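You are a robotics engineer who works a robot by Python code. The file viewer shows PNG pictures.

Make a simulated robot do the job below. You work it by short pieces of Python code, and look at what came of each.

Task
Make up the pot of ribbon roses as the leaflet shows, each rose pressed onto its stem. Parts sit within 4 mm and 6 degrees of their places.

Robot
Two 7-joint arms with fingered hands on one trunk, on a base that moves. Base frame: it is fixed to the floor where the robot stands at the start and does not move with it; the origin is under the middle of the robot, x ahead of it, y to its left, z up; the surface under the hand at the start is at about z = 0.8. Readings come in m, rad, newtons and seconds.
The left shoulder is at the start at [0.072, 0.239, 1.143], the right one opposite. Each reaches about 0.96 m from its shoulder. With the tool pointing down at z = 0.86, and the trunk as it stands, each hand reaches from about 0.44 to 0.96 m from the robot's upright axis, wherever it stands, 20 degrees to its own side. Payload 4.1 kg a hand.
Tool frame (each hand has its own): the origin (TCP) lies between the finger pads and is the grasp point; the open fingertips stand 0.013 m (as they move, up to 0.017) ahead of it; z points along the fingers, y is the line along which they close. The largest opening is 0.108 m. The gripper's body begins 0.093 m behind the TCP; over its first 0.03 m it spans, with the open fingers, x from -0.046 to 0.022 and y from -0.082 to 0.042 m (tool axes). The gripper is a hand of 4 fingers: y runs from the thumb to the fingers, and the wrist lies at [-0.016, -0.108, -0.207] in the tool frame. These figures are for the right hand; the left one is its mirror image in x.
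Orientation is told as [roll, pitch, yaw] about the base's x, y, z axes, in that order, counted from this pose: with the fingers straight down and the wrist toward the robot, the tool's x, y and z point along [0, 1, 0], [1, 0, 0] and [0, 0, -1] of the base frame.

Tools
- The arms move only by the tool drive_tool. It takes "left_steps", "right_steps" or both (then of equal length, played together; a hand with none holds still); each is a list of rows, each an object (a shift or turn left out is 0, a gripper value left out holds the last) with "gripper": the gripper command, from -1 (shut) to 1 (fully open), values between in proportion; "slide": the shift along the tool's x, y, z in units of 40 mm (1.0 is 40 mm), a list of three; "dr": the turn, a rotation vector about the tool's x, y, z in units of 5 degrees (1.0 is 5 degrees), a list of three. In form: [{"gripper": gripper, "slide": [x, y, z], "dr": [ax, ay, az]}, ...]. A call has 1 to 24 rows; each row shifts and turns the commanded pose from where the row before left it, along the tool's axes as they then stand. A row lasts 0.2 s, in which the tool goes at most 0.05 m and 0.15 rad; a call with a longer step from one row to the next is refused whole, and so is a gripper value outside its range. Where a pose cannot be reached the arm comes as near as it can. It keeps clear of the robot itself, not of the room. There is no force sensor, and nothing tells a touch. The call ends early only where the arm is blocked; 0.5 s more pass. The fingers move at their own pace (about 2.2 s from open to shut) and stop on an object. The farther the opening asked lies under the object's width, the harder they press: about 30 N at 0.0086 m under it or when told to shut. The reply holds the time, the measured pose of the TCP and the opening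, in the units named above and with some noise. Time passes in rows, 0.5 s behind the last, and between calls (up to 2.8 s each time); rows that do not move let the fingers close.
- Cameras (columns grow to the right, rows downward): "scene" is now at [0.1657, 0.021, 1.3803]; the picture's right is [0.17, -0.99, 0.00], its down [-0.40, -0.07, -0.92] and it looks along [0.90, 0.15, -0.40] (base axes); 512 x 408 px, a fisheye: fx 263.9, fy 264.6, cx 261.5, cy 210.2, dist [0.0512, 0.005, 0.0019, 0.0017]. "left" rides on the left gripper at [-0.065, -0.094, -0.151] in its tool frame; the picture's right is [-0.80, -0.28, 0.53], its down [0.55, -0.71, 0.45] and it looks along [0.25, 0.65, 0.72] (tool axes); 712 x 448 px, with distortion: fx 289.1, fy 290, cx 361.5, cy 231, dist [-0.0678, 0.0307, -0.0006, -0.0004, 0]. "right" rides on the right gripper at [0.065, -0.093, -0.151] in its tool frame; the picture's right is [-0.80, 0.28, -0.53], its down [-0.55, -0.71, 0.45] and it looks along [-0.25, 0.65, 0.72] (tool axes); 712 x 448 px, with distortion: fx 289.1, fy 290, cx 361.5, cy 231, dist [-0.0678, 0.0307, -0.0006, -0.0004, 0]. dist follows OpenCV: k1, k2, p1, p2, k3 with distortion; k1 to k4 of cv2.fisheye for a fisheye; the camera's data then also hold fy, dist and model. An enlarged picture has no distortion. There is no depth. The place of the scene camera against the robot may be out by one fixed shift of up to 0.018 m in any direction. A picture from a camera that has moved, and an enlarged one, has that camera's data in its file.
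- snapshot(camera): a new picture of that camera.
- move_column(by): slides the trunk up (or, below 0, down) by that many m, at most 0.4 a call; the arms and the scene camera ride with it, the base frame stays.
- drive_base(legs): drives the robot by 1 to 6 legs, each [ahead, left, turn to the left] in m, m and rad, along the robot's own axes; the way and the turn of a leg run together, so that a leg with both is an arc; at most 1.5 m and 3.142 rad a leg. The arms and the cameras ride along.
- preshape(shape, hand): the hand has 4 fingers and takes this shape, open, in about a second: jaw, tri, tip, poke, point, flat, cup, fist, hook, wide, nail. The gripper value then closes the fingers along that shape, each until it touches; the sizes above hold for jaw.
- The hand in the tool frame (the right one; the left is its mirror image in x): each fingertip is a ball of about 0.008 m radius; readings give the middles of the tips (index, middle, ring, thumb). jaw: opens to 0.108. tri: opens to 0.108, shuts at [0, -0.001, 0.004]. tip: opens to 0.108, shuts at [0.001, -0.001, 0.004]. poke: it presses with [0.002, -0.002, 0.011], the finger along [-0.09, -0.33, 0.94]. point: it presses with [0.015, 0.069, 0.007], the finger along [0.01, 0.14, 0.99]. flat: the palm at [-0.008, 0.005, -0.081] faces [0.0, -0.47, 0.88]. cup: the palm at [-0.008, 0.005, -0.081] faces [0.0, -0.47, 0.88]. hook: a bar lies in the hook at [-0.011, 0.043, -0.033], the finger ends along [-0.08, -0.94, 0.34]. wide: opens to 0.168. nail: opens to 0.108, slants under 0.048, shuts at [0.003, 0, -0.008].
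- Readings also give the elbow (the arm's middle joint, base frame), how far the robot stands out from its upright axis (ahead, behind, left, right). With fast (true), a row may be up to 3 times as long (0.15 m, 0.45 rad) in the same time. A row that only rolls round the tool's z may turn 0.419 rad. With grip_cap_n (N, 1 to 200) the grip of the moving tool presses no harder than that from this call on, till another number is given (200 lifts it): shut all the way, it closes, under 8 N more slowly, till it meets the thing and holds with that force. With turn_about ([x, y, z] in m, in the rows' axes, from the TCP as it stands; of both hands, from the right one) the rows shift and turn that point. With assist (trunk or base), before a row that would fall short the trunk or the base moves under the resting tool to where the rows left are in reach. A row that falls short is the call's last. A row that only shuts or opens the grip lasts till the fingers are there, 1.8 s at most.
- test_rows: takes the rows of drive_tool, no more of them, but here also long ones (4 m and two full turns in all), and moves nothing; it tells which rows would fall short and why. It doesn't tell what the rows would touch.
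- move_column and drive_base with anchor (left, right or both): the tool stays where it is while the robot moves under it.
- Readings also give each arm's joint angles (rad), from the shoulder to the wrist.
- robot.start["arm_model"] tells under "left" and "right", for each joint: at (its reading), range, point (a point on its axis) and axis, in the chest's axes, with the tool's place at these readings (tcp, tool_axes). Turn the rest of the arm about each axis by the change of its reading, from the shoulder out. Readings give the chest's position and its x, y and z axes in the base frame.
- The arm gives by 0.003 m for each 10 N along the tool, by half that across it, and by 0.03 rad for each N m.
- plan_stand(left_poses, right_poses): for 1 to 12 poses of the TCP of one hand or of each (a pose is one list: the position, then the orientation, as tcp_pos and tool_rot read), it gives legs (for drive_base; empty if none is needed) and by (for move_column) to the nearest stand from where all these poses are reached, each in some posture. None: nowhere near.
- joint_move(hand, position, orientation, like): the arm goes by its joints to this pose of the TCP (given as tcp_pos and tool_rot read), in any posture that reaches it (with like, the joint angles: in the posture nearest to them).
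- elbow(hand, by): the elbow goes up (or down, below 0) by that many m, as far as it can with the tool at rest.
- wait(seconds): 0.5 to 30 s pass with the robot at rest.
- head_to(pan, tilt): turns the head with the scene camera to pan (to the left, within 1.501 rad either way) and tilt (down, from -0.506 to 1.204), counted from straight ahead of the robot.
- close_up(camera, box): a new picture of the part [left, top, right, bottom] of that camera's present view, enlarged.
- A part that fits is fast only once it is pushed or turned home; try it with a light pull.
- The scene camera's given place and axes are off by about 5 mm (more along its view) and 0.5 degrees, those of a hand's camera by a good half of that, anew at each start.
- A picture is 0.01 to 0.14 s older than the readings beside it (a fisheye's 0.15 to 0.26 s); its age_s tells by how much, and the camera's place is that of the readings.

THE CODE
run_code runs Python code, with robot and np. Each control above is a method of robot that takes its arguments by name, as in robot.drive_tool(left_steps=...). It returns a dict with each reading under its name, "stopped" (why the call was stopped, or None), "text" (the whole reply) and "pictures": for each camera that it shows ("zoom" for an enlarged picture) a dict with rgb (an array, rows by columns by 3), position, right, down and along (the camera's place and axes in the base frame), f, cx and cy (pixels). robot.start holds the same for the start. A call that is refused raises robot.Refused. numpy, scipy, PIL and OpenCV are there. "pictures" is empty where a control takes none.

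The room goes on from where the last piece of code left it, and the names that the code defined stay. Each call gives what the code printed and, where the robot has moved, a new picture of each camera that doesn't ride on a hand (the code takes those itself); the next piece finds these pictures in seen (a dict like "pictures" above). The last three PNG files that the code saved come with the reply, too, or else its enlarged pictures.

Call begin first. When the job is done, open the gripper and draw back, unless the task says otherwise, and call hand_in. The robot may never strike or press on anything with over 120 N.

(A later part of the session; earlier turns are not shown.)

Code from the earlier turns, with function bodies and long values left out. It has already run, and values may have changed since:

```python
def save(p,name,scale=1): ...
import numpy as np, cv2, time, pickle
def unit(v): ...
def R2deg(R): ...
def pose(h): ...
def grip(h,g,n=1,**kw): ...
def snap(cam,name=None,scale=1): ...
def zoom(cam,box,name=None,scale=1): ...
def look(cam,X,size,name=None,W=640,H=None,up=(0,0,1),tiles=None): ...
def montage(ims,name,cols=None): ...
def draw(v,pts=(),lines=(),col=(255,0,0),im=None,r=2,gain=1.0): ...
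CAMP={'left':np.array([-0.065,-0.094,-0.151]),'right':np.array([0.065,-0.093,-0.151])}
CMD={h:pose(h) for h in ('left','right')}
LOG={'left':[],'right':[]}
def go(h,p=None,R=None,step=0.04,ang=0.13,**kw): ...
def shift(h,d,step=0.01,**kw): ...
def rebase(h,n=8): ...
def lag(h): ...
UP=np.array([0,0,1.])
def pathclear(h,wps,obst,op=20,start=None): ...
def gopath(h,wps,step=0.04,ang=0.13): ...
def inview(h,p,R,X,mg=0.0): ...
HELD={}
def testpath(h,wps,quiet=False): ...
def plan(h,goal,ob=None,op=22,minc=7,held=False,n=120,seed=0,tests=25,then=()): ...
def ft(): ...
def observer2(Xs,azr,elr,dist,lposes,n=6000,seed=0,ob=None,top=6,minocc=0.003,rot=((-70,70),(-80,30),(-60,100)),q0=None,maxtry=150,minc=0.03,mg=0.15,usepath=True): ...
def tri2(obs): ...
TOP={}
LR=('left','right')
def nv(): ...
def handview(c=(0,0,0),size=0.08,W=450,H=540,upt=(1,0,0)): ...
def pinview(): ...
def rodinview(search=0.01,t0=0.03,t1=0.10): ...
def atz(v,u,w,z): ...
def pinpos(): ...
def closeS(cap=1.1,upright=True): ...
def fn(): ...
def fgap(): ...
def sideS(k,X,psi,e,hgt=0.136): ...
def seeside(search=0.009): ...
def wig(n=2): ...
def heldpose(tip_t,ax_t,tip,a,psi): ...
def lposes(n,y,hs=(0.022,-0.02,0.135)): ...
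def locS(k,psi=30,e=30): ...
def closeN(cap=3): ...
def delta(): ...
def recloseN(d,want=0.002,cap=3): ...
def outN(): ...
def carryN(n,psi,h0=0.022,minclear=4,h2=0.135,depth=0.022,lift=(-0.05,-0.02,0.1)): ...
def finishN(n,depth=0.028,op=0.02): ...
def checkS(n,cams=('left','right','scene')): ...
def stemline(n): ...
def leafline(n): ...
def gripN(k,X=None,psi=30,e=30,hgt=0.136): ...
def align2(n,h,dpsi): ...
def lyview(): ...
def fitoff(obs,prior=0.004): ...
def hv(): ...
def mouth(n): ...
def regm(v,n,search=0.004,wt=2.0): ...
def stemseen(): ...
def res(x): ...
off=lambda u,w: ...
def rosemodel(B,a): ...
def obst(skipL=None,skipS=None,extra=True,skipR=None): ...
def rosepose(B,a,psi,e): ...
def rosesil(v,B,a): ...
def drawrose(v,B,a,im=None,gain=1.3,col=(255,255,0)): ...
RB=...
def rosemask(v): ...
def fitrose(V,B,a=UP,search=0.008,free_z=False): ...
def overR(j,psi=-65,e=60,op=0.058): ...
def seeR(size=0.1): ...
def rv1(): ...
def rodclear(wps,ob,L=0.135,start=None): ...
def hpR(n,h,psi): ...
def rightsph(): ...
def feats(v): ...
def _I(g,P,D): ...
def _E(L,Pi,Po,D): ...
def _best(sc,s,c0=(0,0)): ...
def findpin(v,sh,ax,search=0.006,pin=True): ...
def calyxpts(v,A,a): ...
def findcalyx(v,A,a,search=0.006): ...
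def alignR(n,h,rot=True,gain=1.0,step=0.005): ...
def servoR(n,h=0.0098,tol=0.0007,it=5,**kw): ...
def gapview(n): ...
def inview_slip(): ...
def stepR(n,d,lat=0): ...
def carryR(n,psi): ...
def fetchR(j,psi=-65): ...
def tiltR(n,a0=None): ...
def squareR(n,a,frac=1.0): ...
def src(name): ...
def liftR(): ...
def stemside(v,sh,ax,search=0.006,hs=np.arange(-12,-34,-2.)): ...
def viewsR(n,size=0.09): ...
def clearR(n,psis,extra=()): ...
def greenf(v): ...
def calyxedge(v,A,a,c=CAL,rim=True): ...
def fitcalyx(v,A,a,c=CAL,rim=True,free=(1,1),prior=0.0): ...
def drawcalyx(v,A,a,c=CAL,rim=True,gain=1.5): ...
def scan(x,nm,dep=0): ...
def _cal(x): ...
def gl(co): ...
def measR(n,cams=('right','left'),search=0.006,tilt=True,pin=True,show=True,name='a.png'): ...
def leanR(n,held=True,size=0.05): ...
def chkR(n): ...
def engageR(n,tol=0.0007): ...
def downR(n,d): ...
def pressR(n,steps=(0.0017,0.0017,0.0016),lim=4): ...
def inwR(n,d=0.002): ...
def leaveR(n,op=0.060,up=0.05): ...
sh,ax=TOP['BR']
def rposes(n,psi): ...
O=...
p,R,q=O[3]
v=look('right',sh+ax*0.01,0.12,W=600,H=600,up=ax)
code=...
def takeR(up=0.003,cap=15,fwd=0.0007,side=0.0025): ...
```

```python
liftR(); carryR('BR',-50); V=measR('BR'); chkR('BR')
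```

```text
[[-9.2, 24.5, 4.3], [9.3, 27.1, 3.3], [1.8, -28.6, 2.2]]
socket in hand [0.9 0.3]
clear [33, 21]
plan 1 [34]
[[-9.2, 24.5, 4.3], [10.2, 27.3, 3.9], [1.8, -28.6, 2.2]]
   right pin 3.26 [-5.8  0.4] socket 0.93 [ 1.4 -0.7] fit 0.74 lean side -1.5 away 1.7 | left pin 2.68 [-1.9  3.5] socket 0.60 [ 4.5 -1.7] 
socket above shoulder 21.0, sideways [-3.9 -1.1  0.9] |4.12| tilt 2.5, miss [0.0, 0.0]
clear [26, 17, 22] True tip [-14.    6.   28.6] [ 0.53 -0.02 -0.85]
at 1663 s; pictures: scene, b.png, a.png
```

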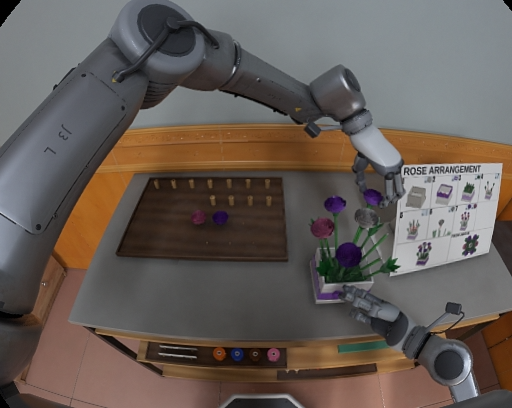

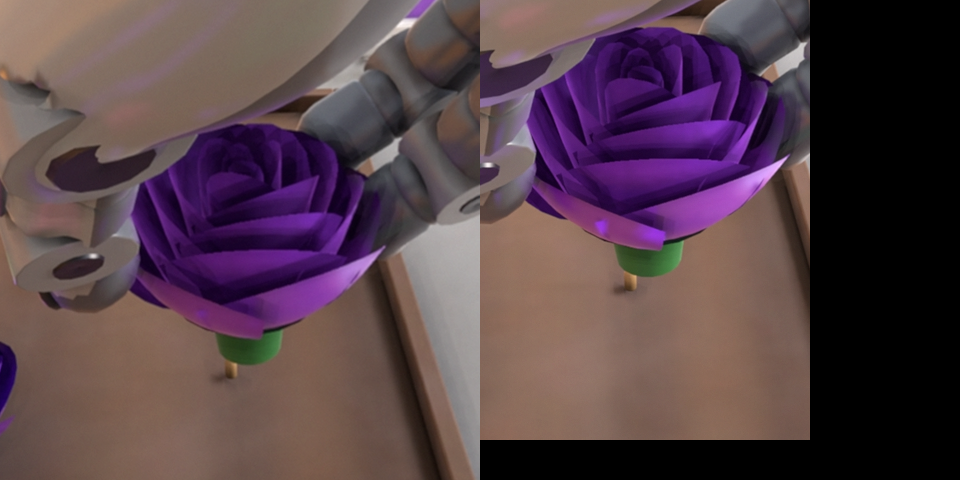

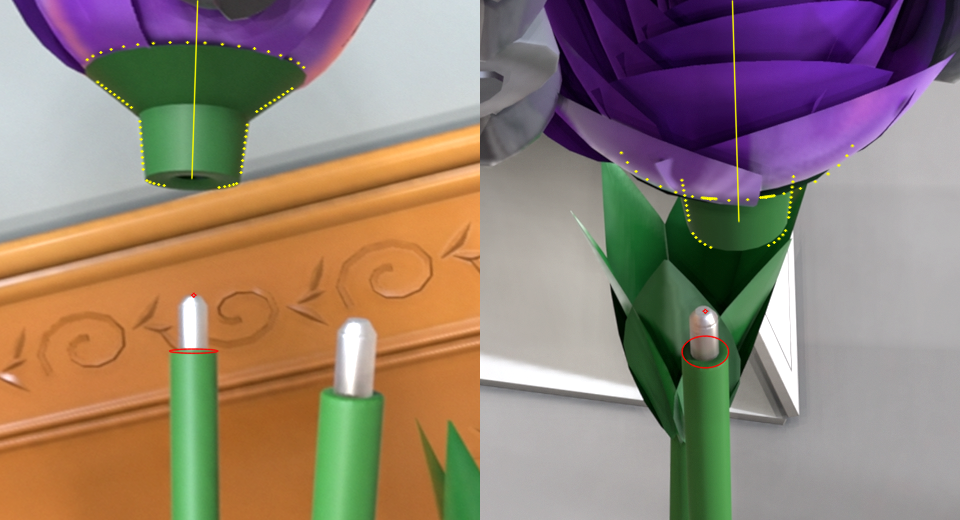

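```python
code='''
def retop(n):
    sh,ax=TOP[n]; obs=[]
    for cm in LR:
        v=look(cm,sh+ax*0.005,0.06,W=480,H=520,up=ax); uv,q,d=findpin(v,sh,ax,0.009,True); obs.append((v,*uv)); print(cm,'%.2f'%q,d.round(1))
    X,e=tri2(obs); d=X-sh; d=d-(d@ax)*ax; print('moved',(d*1e3).round(1),e); TOP[n]=(sh+d,unit(ax+d/0.14))
'''
open('lib18.py','a').write(code); exec(code)
retop('BR'); sh,ax=TOP['BR']; measR('BR',show=False)
alignR('BR',0.013); measR('BR',show=False); chkR('BR')
ok=servoR('BR',h=0.0088,tol=0.0007,it=6); print(ok); montage(HELD['ims'],'a.png')
```

```text
left 2.69 [-1.9  3.5]
right 3.26 [-5.8  0.4]
moved [1.3 6.1 0.8] [0.5, 0.5]
   right pin 3.14 [-0.5  0.1] socket 0.91 [-5.3  0.3] fit 0.68 lean side 0.2 away -0.8 | left pin 2.71 [ 0.  -0.8] socket 0.59 [-2.   4.1] 
socket above shoulder 20.8, sideways [-3.9 -2.   0.8] |4.44| tilt 3.9, miss [0.2, 0.2]
   right pin 3.12 [-0.5  0.1] socket 0.89 [-0.3  0.6] fit 0.81 lean side -0.3 away 0.8 | left pin 2.75 [ 0.6 -2.7] socket 0.56 [-0.5  0.7] 
socket above shoulder 13.9, sideways [-0.4  0.2  0.2] |0.52| tilt 0.9, miss [0.1, 0.1]
clear [25, 16, 21] True tip [-17.7   0.3  27. ] [ 0.53 -0.01 -0.85]
   right pin 3.12 [-0.6  0.1] socket 0.85 [-0.3 -0.8] fit 0.91 lean side 0.1 away 1.1 | left pin 2.24 [-0.6 -1.7] socket 0.54 [-0.4 -0.7] 
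socket above shoulder 8.3, sideways [ 1.   0.  -0.3] |1.02| tilt 1.2, miss [0.1, 0.1]
   right pin 3.13 [-0.6 -0. ] socket 0.87 [0.3 0.3] fit 0.93 lean side -0.1 away 1.6 | left pin 2.36 [-0.7 -0.5] socket 0.56 [ 1.4 -0.2] 
socket above shoulder 8.7, sideways [-1.5 -0.5  0.4] |1.57| tilt 1.6, miss [0.1, 0.1]
   right pin 3.11 [-0.5 -0. ] socket 0.85 [-1.1  0.4] fit 0.84 lean side -0.1 away -0.8 | left pin 2.55 [-0.6 -2.3] socket 0.60 [-1.3  1. ] 
socket above shoulder 9.0, sideways [ 0.9 -0.3 -0.3] |1.00| tilt 0.8, miss [0.0, 0.0]
   right pin 3.11 [-0.6  0.1] socket 0.87 [0.1 0.3] fit 0.89 lean side -0.1 away -0.3 | left pin 2.23 [-0.8 -1.4] socket 0.57 [0.8 0. ] 
socket above shoulder 8.7, sideways [-0.3  0.4  0.1] |0.51| tilt 0.3, miss [0.0, 0.0]
True
at 1667 s; pictures: scene, a.png
```

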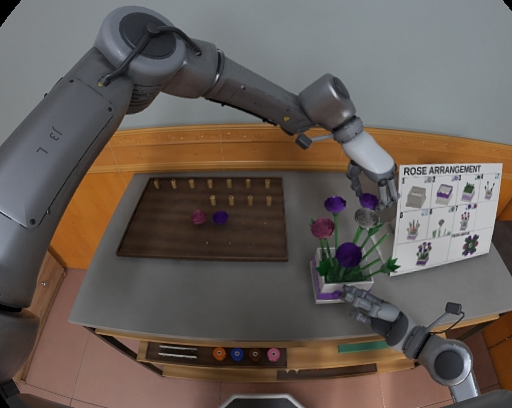

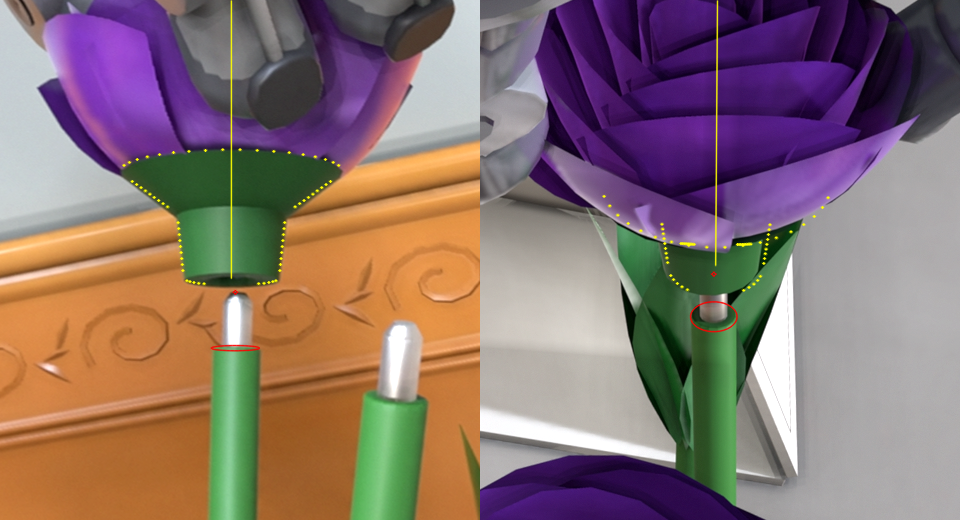

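```python
ang,im=downR('BR',0.0032); v=look('left',sh+ax*0.0,0.05,W=360,H=520,up=ax)
montage([im,draw(v,[],gain=1.5)],'a.png')
```

```text
down 3.2 lag 3.3 open 37.9 | BR: socket at 6.6, off the stem 1.2, lean side -0.0 (stem -1.3) away -0.3, fit 0.87
at 1668 s; pictures: scene, a.png
```

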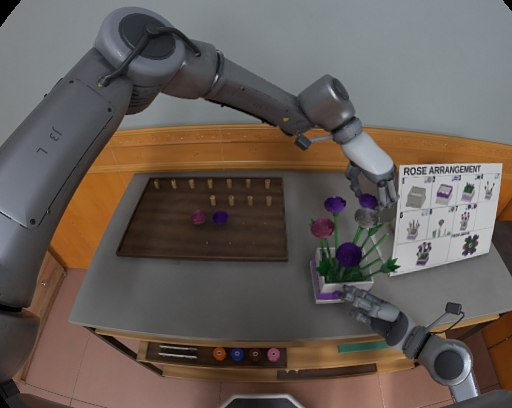

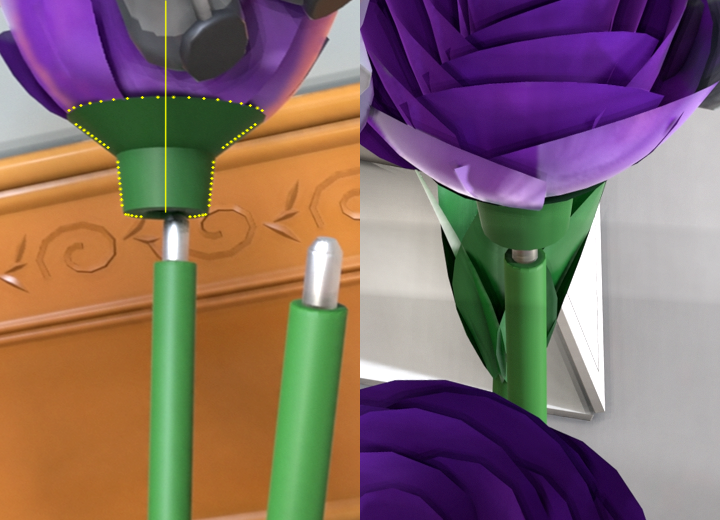

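```python
v=look('right',sh,0.05,W=100,H=100,up=ax); s=unit(np.cross(ax,v['along']))
shift('left',ax*0.0012-s*0.0012,step=0.002); a,im=leanR('BR'); print(lag('left')@ax); v=look('left',sh+ax*0.0,0.05,W=360,H=520,up=ax)
montage([im,draw(v,[],gain=1.5)],'a.png')
```

```text
BR: socket at 5.4, off the stem -0.3, lean side -0.3 (stem -1.3) away -0.2, fit 0.89
-0.45702248084501695
at 1669 s; pictures: scene, a.png
```

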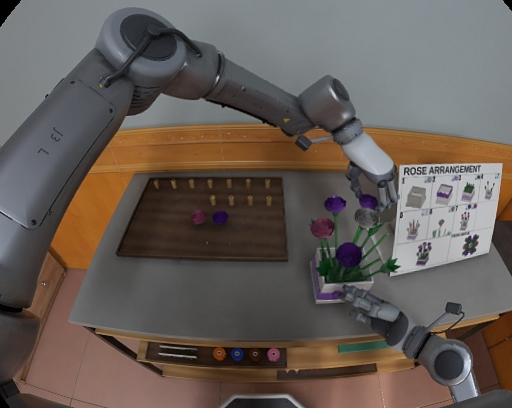

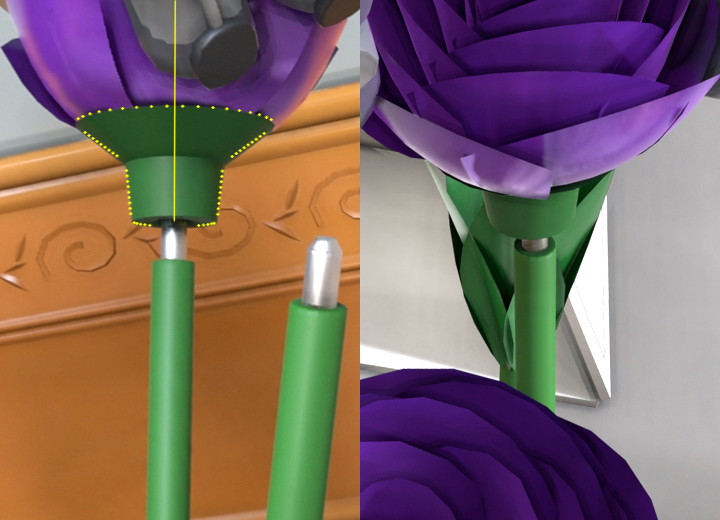

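```python
downR('BR',0.0027); inwR('BR'); ims=[downR('BR',0.0027)[1]]+pressR('BR'); montage(ims,'a.png')
```

```text
down 2.7 lag 1.3 open 37.9 | BR: socket at 3.3, off the stem 0.0, lean side -0.4 (stem -1.0) away -0.3, fit 0.91
down 2.7 lag 0.1 open 37.8 | BR: socket at 1.0, off the stem 0.3, lean side -0.0 (stem -0.5) away -0.5, fit 0.96
down 1.7 lag 1.6 open 37.9 | BR: socket at 0.1, off the stem -0.0, lean side 0.2 (stem -0.5) away -1.5, fit 0.97
down 1.7 lag 3.8 open 37.9 | BR: socket at -0.2, off the stem -0.1, lean side -0.4 (stem -0.5) away -1.4, fit 0.97
down 1.6 lag 2.8 open 38.1 | BR: socket at -0.4, off the stem -0.0, lean side 0.1 (stem -0.5) away -1.4, fit 0.97
at 1673 s; pictures: scene, a.png
```

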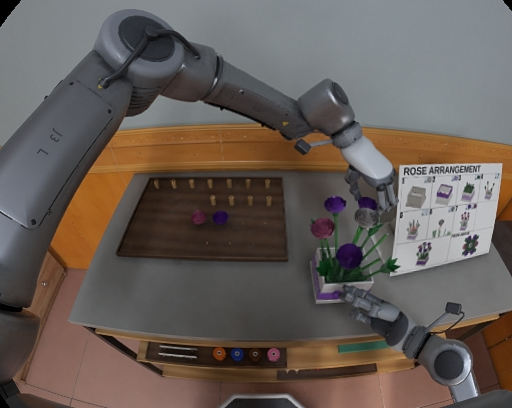

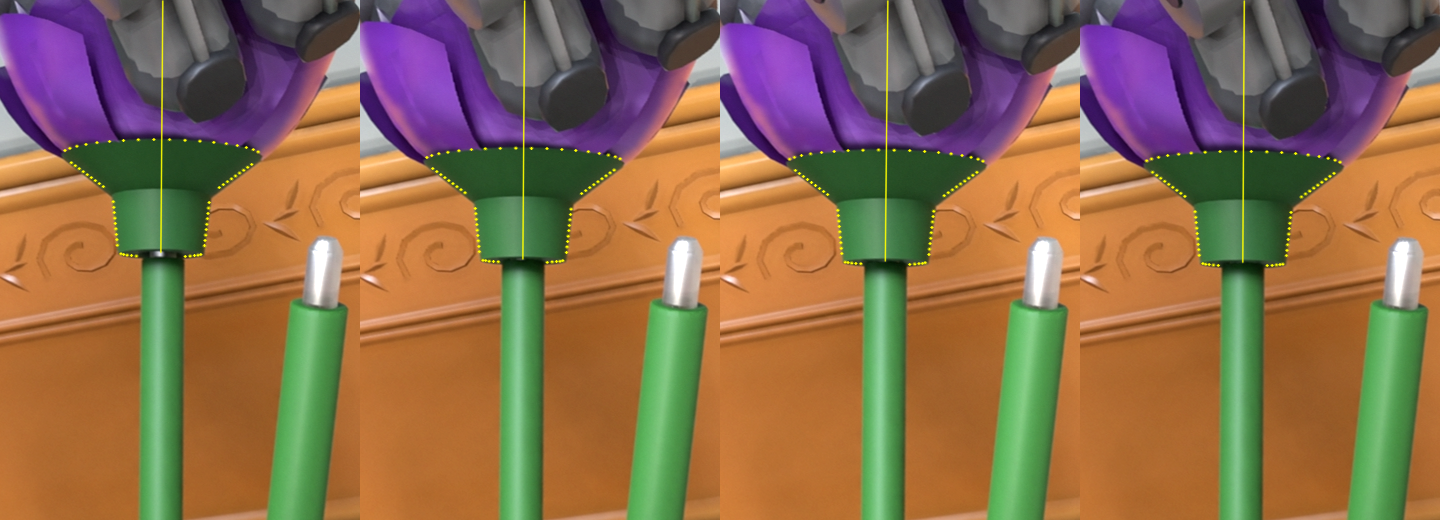

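```python
ims=[downR('BR',-0.004)[1],downR('BR',-0.0035)[1]]; montage(ims,'a.png')
```

```text
down -4.0 lag 1.2 open 37.9 | BR: socket at 0.4, off the stem 0.0, lean side 0.1 (stem -0.8) away -1.4, fit 0.95
down -3.5 lag 1.6 open 37.9 | BR: socket at 4.1, off the stem -0.1, lean side -0.3 (stem -0.5) away -1.2, fit 0.95
at 1675 s; pictures: scene, a.png
```

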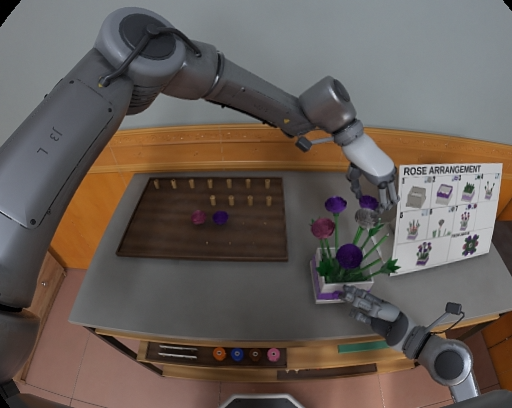

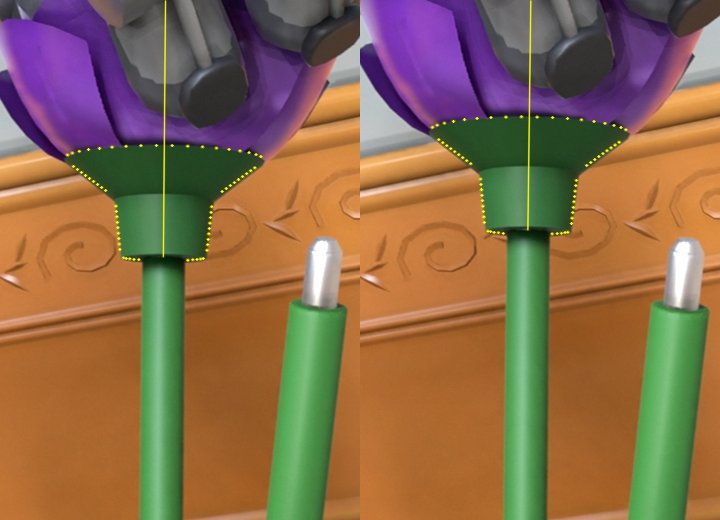

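```python
downR('BR',0.004); ims=leaveR('BR'); montage(ims,'a.png')
p,R=pose('right'); cam=p+R@CAMP['right']; print(cam)
for n in ('R','FR'):
    s_,a_=TOP[n]; los=unit(s_-cam); print(n,'az %.0f'%np.degrees(np.arctan2(los[1],los[0])),'from below %.0f'%np.degrees(np.arcsin(los@a_)),'D %.3f'%np.linalg.norm(s_-cam),[inview('right',p,R,s_+a_*h,0.08) for h in (-0.03,0,0.035)])
PP=range(-70,71,10)
clearR('R',PP); clearR('FR',PP,('R',)); clearR('FR',PP); clearR('R',PP,('FR',))
```

```text
down 4.0 lag 2.0 open 37.9 | BR: socket at 0.0, off the stem 0.0, lean side 0.3 (stem -0.5) away -1.1, fit 0.96
others [20, 26, 31, 48] own [3, 4, 6, 12, 34]
BR: socket at -0.0, off the stem -0.1, lean side -0.8 (stem -0.8) away -1.1, fit 0.98
BR: socket at 0.0, off the stem -0.1, lean side -0.9 (stem -1.0) away -1.1, fit 1.00
[ 0.5176 -0.3561  1.0214]
R az 14 from below -13 D 0.194 [np.True_, np.True_, np.True_]
FR az 33 from below -31 D 0.153 [np.True_, np.True_, np.True_]
R () -70:[16, 11, 24] -60:[17, 11, 23] -50:[19, 12, 24] -40:[15, 14, 26] -30:[12, 10, 23] -20:[11, 7, 19] -10:[11, 5, 17] 0:[14, 7, 17] 10:[17, 11, 18] 20:[22, 15, 21] 30:[27, 21, 25]X 40:[31, 26, 29]X 50:[32, 32, 35] 60:[30, 30, 40] 70:[26, 24, 35]X
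FR ('R',) -70:[13, 7, 19] -60:[15, 9, 18] -50:[19, 12, 19] -40:[23, 17, 22] -30:[20, 19, 26] -20:[18, 15, 28] -10:[17, 13, 25] 0:[19, 12, 25] 10:[21, 14, 25] 20:[20, 16, 28] 30:[18, 13, 26] 40:[15, 10, 24] 50:[14, 9, 20] 60:[13, 7, 18] 70:[10, 4, 16]
FR () -70:[13, 7, 19] -60:[15, 9, 18] -50:[19, 12, 19] -40:[23, 17, 22] -30:[20, 19, 26] -20:[18, 15, 28] -10:[17, 13, 25] 0:[19, 12, 25] 10:[21, 14, 25] 20:[21, 17, 28] 30:[22, 20, 30] 40:[23, 25, 34] 50:[25, 30, 39] 60:[27, 31, 36] 70:[29, 25, 30]
R ('FR',) -70:[13, 11, 24] -60:[17, 11, 23] -50:[19, 12, 24] -40:[15, 14, 26] -30:[12, 10, 23] -20:[11, 7, 19] -10:[11, 5, 17] 0:[14, 7, 17] 10:[17, 11, 18] 20:[20, 15, 21] 30:[17, 15, 25]X 40:[15, 12, 25]X 50:[14, 9, 22] 60:[14, 9, 21] 70:[16, 10, 22]X
at 1680 s; pictures: scene, a.png
```

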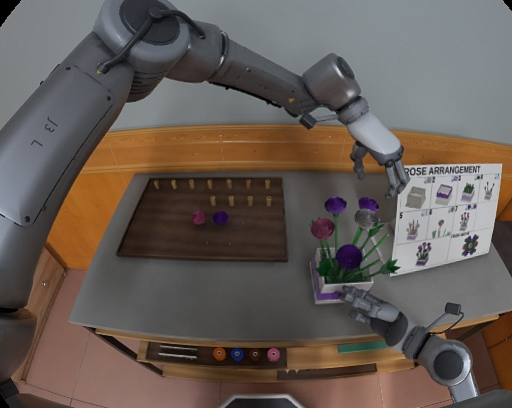

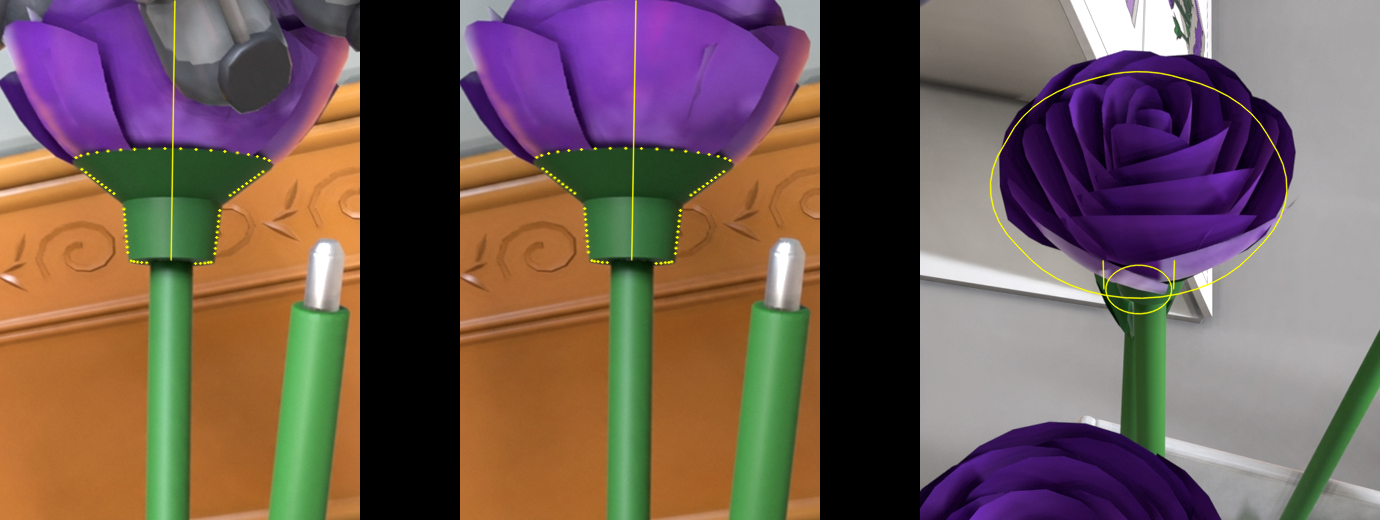

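```python
shift('left',[0,0,0.03],step=0.02)
(s1_,a1_),(s2_,a2_)=TOP['R'],TOP['FR']
O=observer2([s1_+a1_*0.008,s1_+a1_*0.035,s1_-a1_*0.03,s2_+a2_*0.008,s2_+a2_*0.035,s2_-a2_*0.02],(48,80),(-8,8),(0.17,0.28),rposes('R',20)+rposes('FR',15),n=120000,maxtry=4000,rot=((-20,130),(-70,60),(-70,60)),mg=0.10,minocc=0.0)
```

```text
0 [ 0.586  -0.2868  0.9255] [102.  52.  14.] az 52 el 7 D 0.18 occl 2 clear 30 left 56 [-0.38  0.83  0.02  1.95 -1.18  1.09 -2.17]
1 [ 0.5836 -0.3044  0.9209] [96. 57. -1.] az 49 el 8 D 0.20 occl 2 clear 38 left 70 [-0.49  0.84  0.1   2.03 -1.28  0.99 -1.99]
2 [ 0.5621 -0.2862  0.9561] [119.  55.  27.] az 51 el 7 D 0.20 occl 2 clear 35 left 53 [-0.44  0.81  0.05  1.99 -1.06  1.14 -2.09]
3 [ 0.5697 -0.2855  0.9592] [125.  56.  32.] az 53 el 6 D 0.19 occl 1 clear 30 left 47 [-0.41  0.79  0.04  1.97 -1.05  1.16 -2.04]
4 [ 0.5694 -0.3317  0.9179] [94. 45. 25.] az 62 el 7 D 0.20 occl 2 clear 49 left 76 [-0.28  0.91 -0.    1.76 -1.06  1.35 -2.51]
5 [ 0.5531 -0.281   0.9598] [129.  55.  46.] az 55 el 4 D 0.18 occl 1 clear 43 left 52 [-0.35  0.82 -0.02  1.92 -0.98  1.3  -2.09]
2384 {'clear': 97}
at 1681 s; pictures: scene
```

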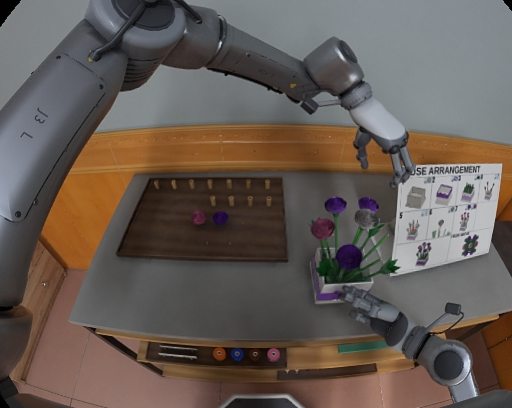

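```python
overR(0,-65)
p,R,q=O[4]
print(pathclear('right',[(p,R)],obst(),8))
gopath('right',[(p,R)],step=0.02,ang=0.1); rebase('right',1)
o=[]
for n in ('R','FR'):
    sh,ax=TOP[n]; o.append(draw(look('right',sh+ax*0.01,0.11,W=560,H=560,up=ax),[sh],gain=1.3))
montage(o+[draw(snap('right'),[],gain=1.2)],'a.png')
```

```text
clear [20, 22, 27, 40]
plan 2 [8, 25]
[30]
at 1689 s; pictures: scene
```

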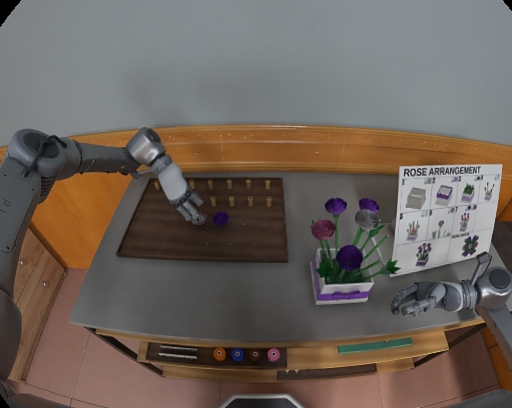

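```python
montage(o,'a.png'); takeR()
```

```text
outline [-1.5  0.2  0. ] 0.42 socket [-2.4  0.2  0. ] 0.90
0.0404 0.0367 [[-9.4, 25.6, 5.3], [9.6, 25.0, 3.3], [2.6, -28.5, 3.2]]
tips above socket [24.3, 35.6, 32.1]
at 1694 s; pictures: scene, a.png, c.png
```

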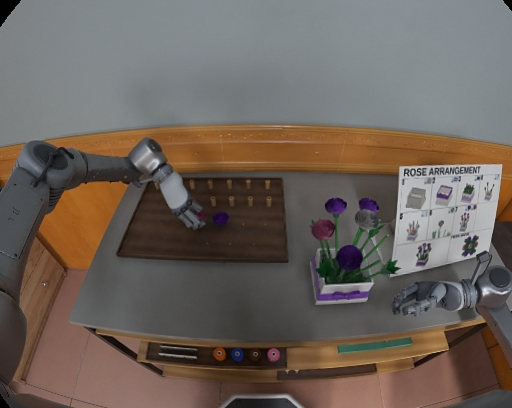

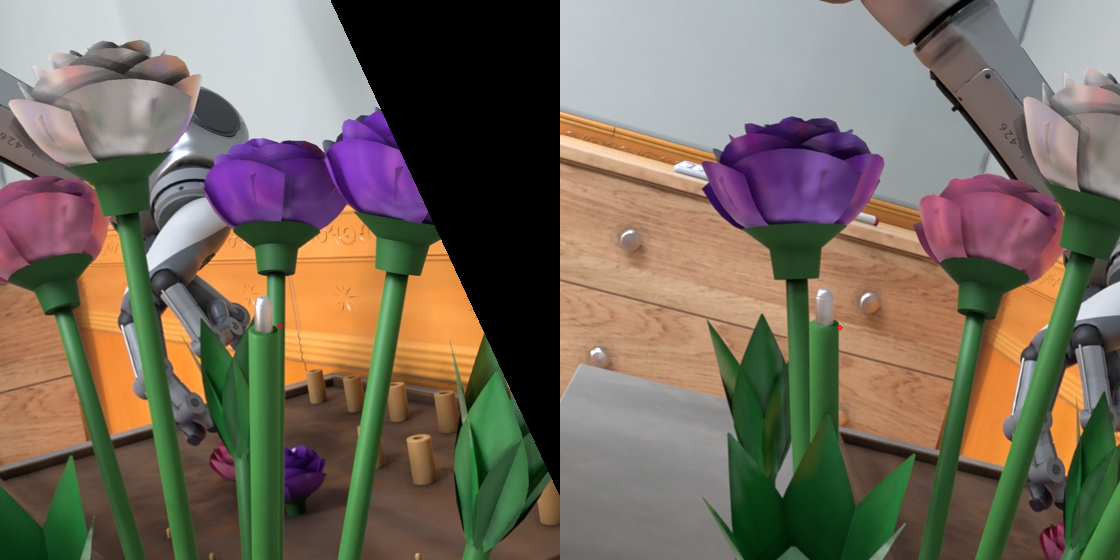

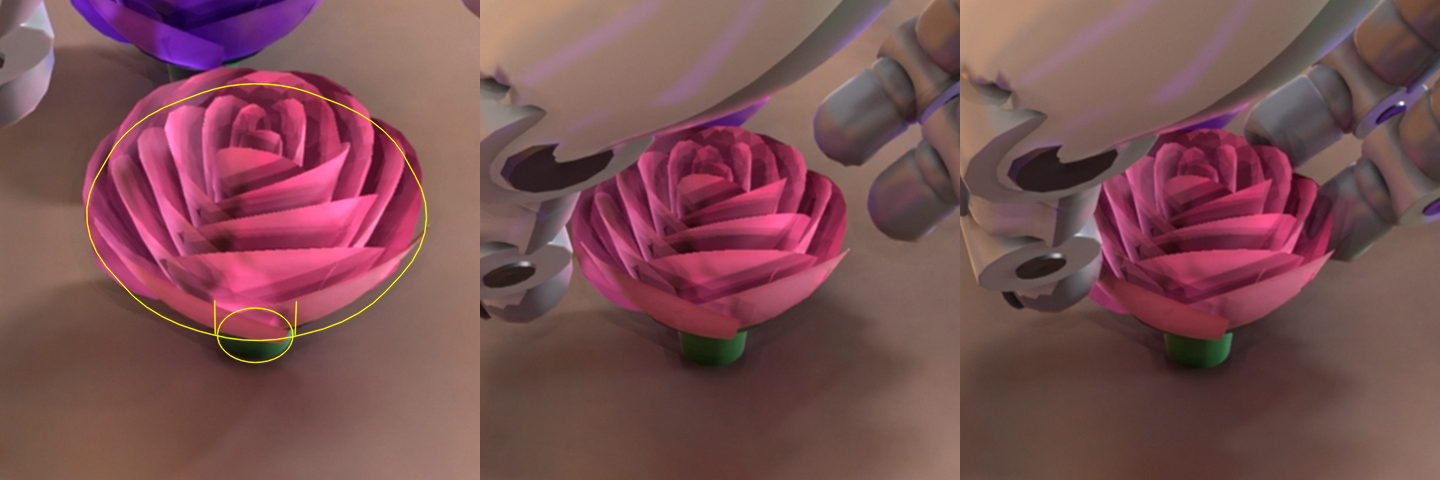

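```python
liftR()
print(src('clearance'))
O=observer2([s1_+a1_*0.008,s1_+a1_*0.035,s1_-a1_*0.02],(73,78),(-5,12),(0.16,0.26),rposes('R',20),n=120000,maxtry=4000,rot=((40,140),(-10,70),(-40,80)),mg=0.14,minocc=0.0)
```

```text
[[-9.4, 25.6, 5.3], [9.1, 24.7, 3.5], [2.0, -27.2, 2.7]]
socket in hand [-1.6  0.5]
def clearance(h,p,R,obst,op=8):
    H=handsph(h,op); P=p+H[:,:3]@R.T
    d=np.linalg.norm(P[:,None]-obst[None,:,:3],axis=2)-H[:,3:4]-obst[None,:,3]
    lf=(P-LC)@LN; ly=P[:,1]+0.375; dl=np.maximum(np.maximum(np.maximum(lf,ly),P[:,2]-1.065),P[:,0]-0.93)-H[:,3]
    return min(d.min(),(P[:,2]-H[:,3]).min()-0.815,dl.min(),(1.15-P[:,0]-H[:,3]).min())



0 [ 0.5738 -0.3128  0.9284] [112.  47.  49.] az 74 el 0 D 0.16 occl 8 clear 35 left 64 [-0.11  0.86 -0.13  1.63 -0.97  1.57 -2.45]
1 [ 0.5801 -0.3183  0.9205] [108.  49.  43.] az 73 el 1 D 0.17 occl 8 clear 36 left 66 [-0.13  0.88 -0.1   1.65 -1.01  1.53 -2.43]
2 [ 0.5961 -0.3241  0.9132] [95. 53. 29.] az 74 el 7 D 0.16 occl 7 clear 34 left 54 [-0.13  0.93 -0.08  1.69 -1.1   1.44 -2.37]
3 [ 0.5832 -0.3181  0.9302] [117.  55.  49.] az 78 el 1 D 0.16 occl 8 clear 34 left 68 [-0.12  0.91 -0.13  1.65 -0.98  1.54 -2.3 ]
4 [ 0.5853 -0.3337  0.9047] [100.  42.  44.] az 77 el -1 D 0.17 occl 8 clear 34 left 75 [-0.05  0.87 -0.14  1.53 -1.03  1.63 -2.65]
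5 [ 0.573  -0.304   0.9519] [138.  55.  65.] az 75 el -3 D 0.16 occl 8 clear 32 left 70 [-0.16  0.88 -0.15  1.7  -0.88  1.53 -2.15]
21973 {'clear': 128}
at 1697 s; pictures: scene, b.png
```

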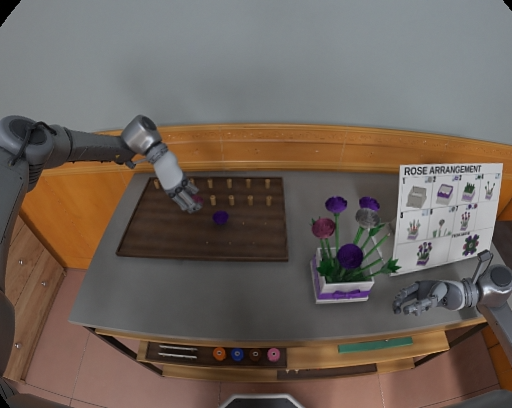

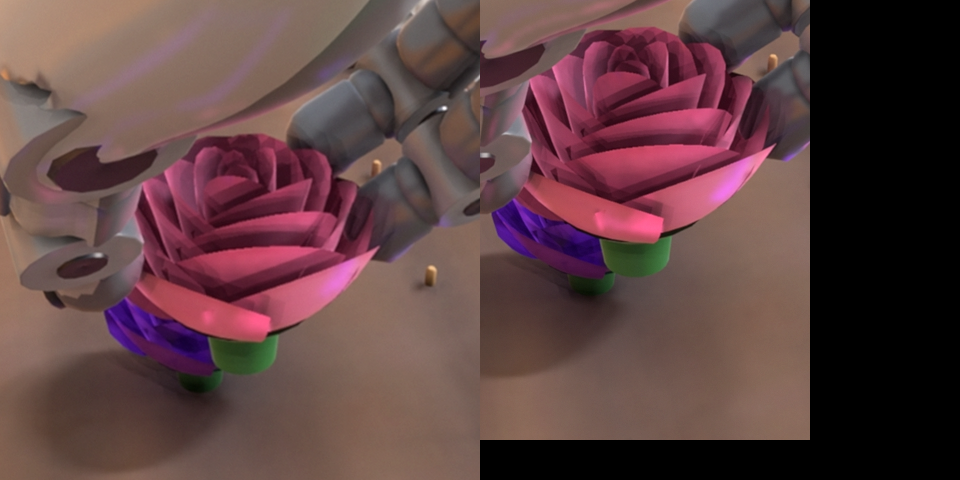

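```python
p,R,q=O[4]
print(pathclear('right',[(p,R)],obst(),8))
gopath('right',[(p,R)],step=0.015,ang=0.1); rebase('right',1)
o=[]
for n in ('R','FR'):
    sh,ax=TOP[n]; o.append(draw(look('right',sh+ax*0.01,0.11,W=560,H=560,up=ax),[sh],gain=1.3))
montage(o,'b.png')
sh,ax=TOP['R']
for psi in (10,20,30,40):
    ob=np.r_[obst(),rightsph()]; hi,pre,fin=hpR('R',0.075,psi),hpR('R',0.02,psi),hpR('R',-0.005,psi)
    print(psi,pathclear('left',[pre,fin],ob,42,start=hi),pathclear('left',[hpR('R',0.05,psi)],ob,60,start=hpR('R',0,psi)),R2deg(fin[1]).round())
print(src('plan'))
```

```text
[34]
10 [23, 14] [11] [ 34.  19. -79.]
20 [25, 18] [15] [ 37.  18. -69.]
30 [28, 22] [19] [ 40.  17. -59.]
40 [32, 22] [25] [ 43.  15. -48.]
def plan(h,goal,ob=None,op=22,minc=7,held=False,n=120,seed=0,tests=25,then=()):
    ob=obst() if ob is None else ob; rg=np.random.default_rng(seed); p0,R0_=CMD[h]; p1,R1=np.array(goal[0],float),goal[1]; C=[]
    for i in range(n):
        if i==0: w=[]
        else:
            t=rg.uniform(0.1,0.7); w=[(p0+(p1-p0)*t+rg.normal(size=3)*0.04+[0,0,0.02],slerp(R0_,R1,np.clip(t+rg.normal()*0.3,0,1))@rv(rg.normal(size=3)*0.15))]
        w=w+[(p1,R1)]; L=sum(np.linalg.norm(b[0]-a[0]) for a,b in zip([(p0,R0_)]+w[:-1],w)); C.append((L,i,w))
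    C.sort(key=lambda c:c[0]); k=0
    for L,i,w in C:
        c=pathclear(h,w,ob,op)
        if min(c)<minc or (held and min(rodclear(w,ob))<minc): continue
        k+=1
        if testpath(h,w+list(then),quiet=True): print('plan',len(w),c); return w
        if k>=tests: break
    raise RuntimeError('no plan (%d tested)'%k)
at 1698 s; pictures: scene, b.png
```

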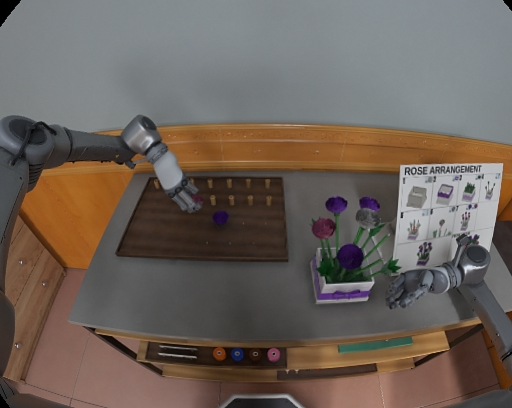

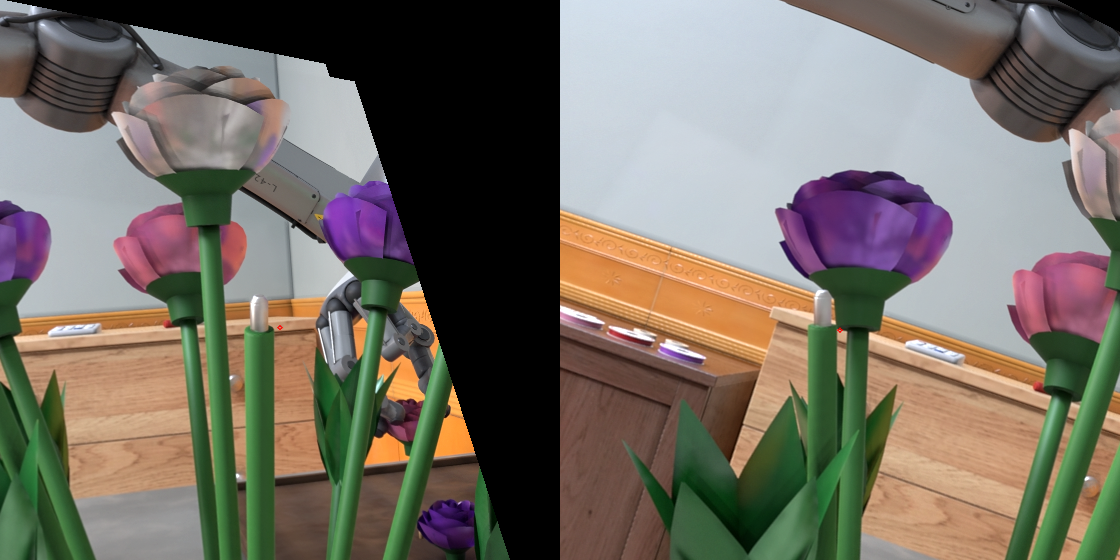

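```python
print(src('rodclear'))
def carryR(n,psi,top=0.075):
    hi=hpR(n,top,psi); ob=np.r_[obst(),rightsph()]; pre,fin=hpR(n,0.02,psi),hpR(n,-0.005,psi)
    c=pathclear('left',[pre,fin],ob,42,start=hi); print('clear',c)
    if min(c)<8: raise RuntimeError('too close')
    shift('left',[0,0,max(0,1.12-CMD['left'][0][2])],step=0.03)
    w=plan('left',hi,ob,op=42,minc=18,held=True,then=[pre,fin]); print('rose clear',rodclear(w,ob)); gopath('left',w,step=0.035); rebase('left',1); go('left',*hpR(n,0.035,psi),step=0.02); rebase('left',2); go('left',*pre,step=0.01); print(ft())
carryR('R',30,0.09); V=measR('R'); chkR('R')
```

```text
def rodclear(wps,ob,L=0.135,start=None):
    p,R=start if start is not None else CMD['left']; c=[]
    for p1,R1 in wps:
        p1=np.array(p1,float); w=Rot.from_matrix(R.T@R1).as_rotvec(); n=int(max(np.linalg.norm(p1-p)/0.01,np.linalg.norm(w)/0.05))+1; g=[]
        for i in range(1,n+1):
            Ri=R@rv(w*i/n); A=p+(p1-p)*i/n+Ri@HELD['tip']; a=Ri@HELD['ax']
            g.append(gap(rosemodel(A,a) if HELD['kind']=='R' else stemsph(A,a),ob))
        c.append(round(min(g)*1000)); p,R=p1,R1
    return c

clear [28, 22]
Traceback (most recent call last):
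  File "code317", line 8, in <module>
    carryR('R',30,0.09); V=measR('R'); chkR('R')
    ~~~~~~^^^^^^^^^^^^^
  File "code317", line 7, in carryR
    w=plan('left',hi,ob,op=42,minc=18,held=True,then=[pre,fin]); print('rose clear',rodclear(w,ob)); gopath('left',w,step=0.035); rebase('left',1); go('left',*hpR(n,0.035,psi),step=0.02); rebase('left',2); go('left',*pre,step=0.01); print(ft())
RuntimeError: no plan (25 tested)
at 1700 s; pictures: scene
```

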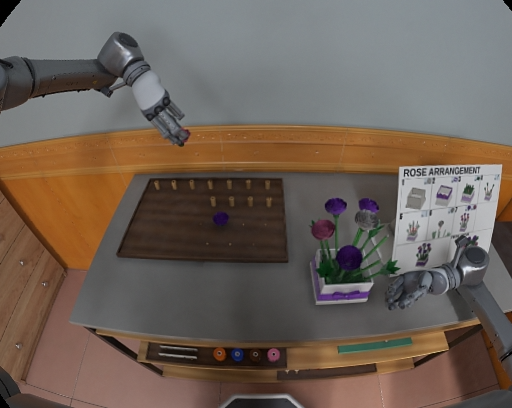

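```python
print(src('testpath')); 
for psi in (20,10,0,-30,-45):
    w=[hpR('R',0.09,psi),hpR('R',0.02,psi),hpR('R',-0.006,psi)]
    print('psi',psi,testpath('left',w))
```

```text
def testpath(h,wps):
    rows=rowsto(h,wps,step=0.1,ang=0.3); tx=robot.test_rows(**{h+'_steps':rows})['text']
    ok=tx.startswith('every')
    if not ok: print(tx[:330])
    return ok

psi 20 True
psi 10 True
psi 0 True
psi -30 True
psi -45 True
at 1700 s; pictures: scene
```

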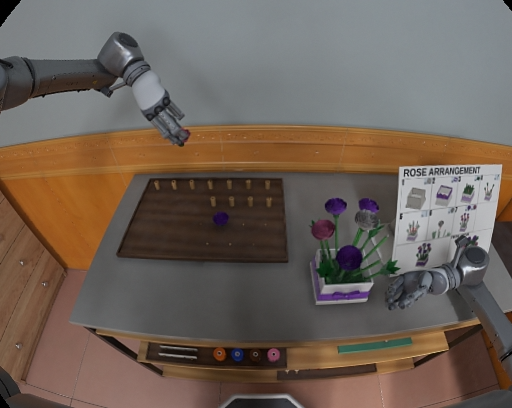

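```python
carryR('R',18,0.09); retop('R'); sh,ax=TOP['R']; V=measR('R'); chkR('R')
```

```text
clear [25, 17]
plan 1 [41]
rose clear [28]
[[-10.0, 4.1, 4.7], [8.0, 1.5, 3.2], [-2.2, -3.7, 2.3]]
left 2.77 [-0.3 -0.3]
right 3.26 [-3.1  1.5]
moved [-1.8  0.3  0.1] [1.8, 1.8]
   right pin 3.26 [-1.3  1.4] socket 0.31 [-8.3 -1.9] fit 0.24 lean side 9.2 away -6.0 (NOT USED) | left pin 2.76 [-0.5 -1.7] socket 0.52 [-2.   5.8] 
socket above shoulder 21.5, sideways [-7.4  4.7  1.5] |8.88| tilt 1.1, miss [0.4, 0.4]
clear [25, 21, 15] True tip [-20.7  -5.2  26. ] [ 0.5   0.   -0.87]
at 1709 s; pictures: scene, a.png
```

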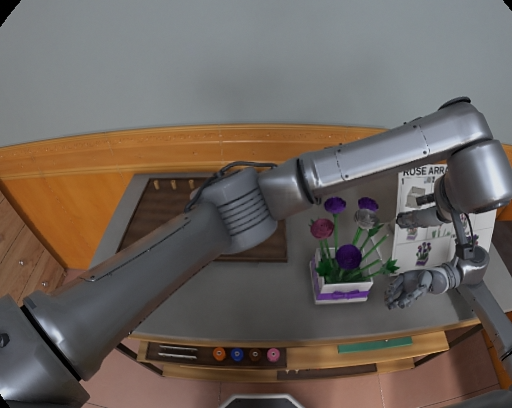

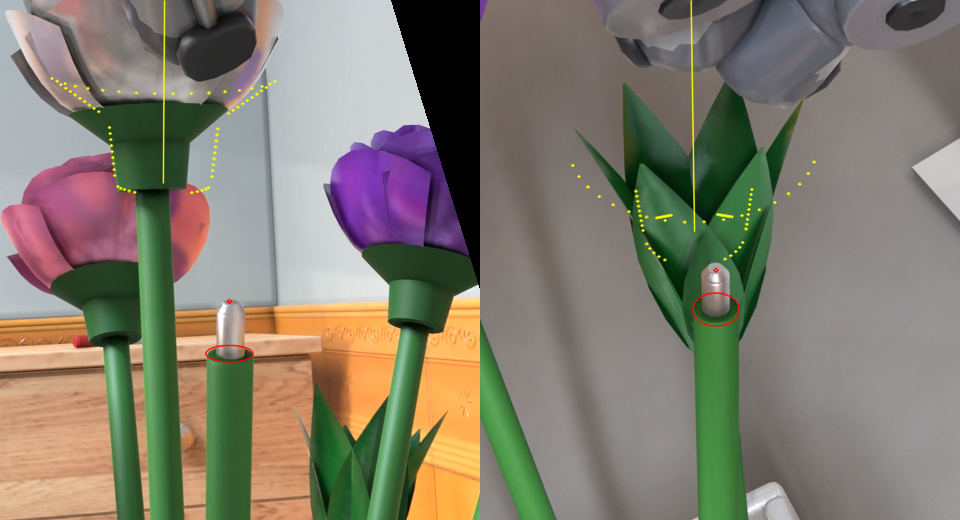

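```python
sr=snap('right'); sl=snap('left'); montage([draw(sl,[],gain=1.3),draw(sr,[],gain=1.3)],'a.png')
print(LOG['left'][-12:] if isinstance(LOG['left'],list) and len(str(LOG['left'][-1]))<300 else type(LOG['left']))
ss=snap('scene'); z=zoom('scene',[100,150,400,375]); save(z,'b.png')
```

```text
[array([-0.0009, -0.0004, -0.0014,  0.0041,  0.0009, -0.0052]), array([-0.0015, -0.0015, -0.0015,  0.0013,  0.0018, -0.0076]), array([-0.0023, -0.0012, -0.0007,  0.0055,  0.0011, -0.0088]), array([-0.002 , -0.0008, -0.0002,  0.0055,  0.0011, -0.0088]), array([-0.0014, -0.    ,  0.0004,  0.0014,  0.0004, -0.0078]), array([-0.0013, -0.0011, -0.0009,  0.0051,  0.002 , -0.0078]), array([-0.0023, -0.0007, -0.0005,  0.0051,  0.002 , -0.0078]), array([-0.0007,  0.0002,  0.0003,  0.0051,  0.002 , -0.0078]), array([-0.0009,  0.0001,  0.0003,  0.0051,  0.002 , -0.0078]), array([ 0.0007,  0.0003, -0.0009,  0.0007, -0.0031, -0.0021]), array([-0.0007, -0.0003,  0.0009, -0.0007,  0.0031,  0.0021]), array([-0.0013,  0.0005,  0.0007,  0.0012,  0.0081, -0.0035])]
at 1709 s; pictures: a.png, b.png
```

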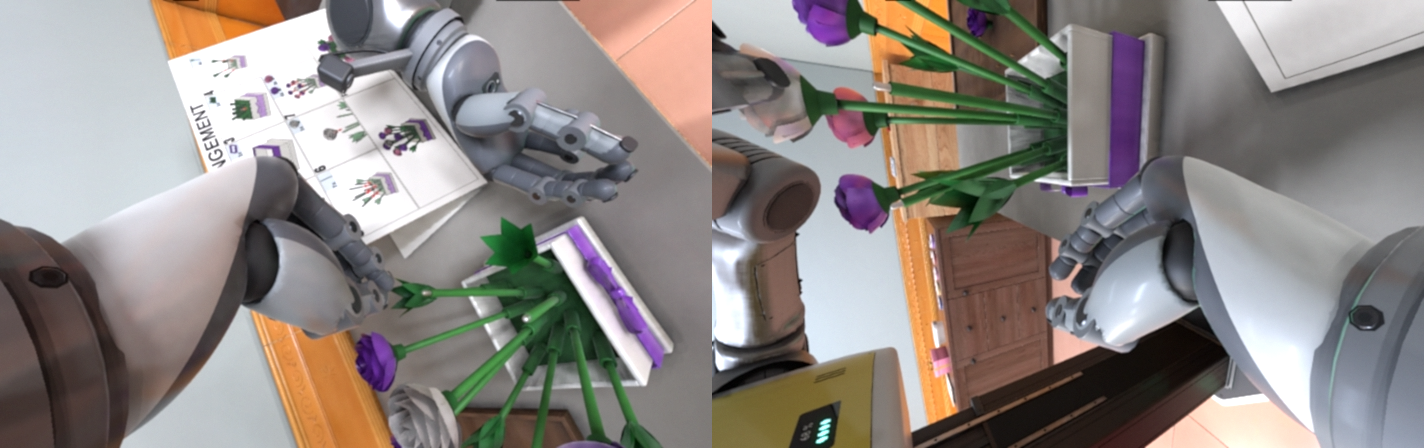

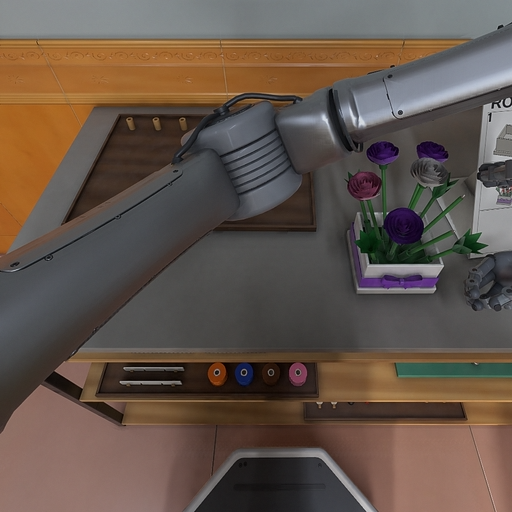

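```python
p,R=CMD['left']; gopath('left',[(p+ax*0.08,R)],step=0.02)
pg,Rg=rosepose(RB[0],UP,-65,60); pg[2]=1.12
w=plan('left',(pg,Rg),np.r_[obst(),rightsph()],op=10,minc=25); gopath('left',w,step=0.035)
z=zoom('scene',[70,140,400,380]); save(z,'b.png'); save(snap('left'),'a.png')
```

```text
plan 1 [49]
at 1715 s; pictures: scene, b.png, a.png
```

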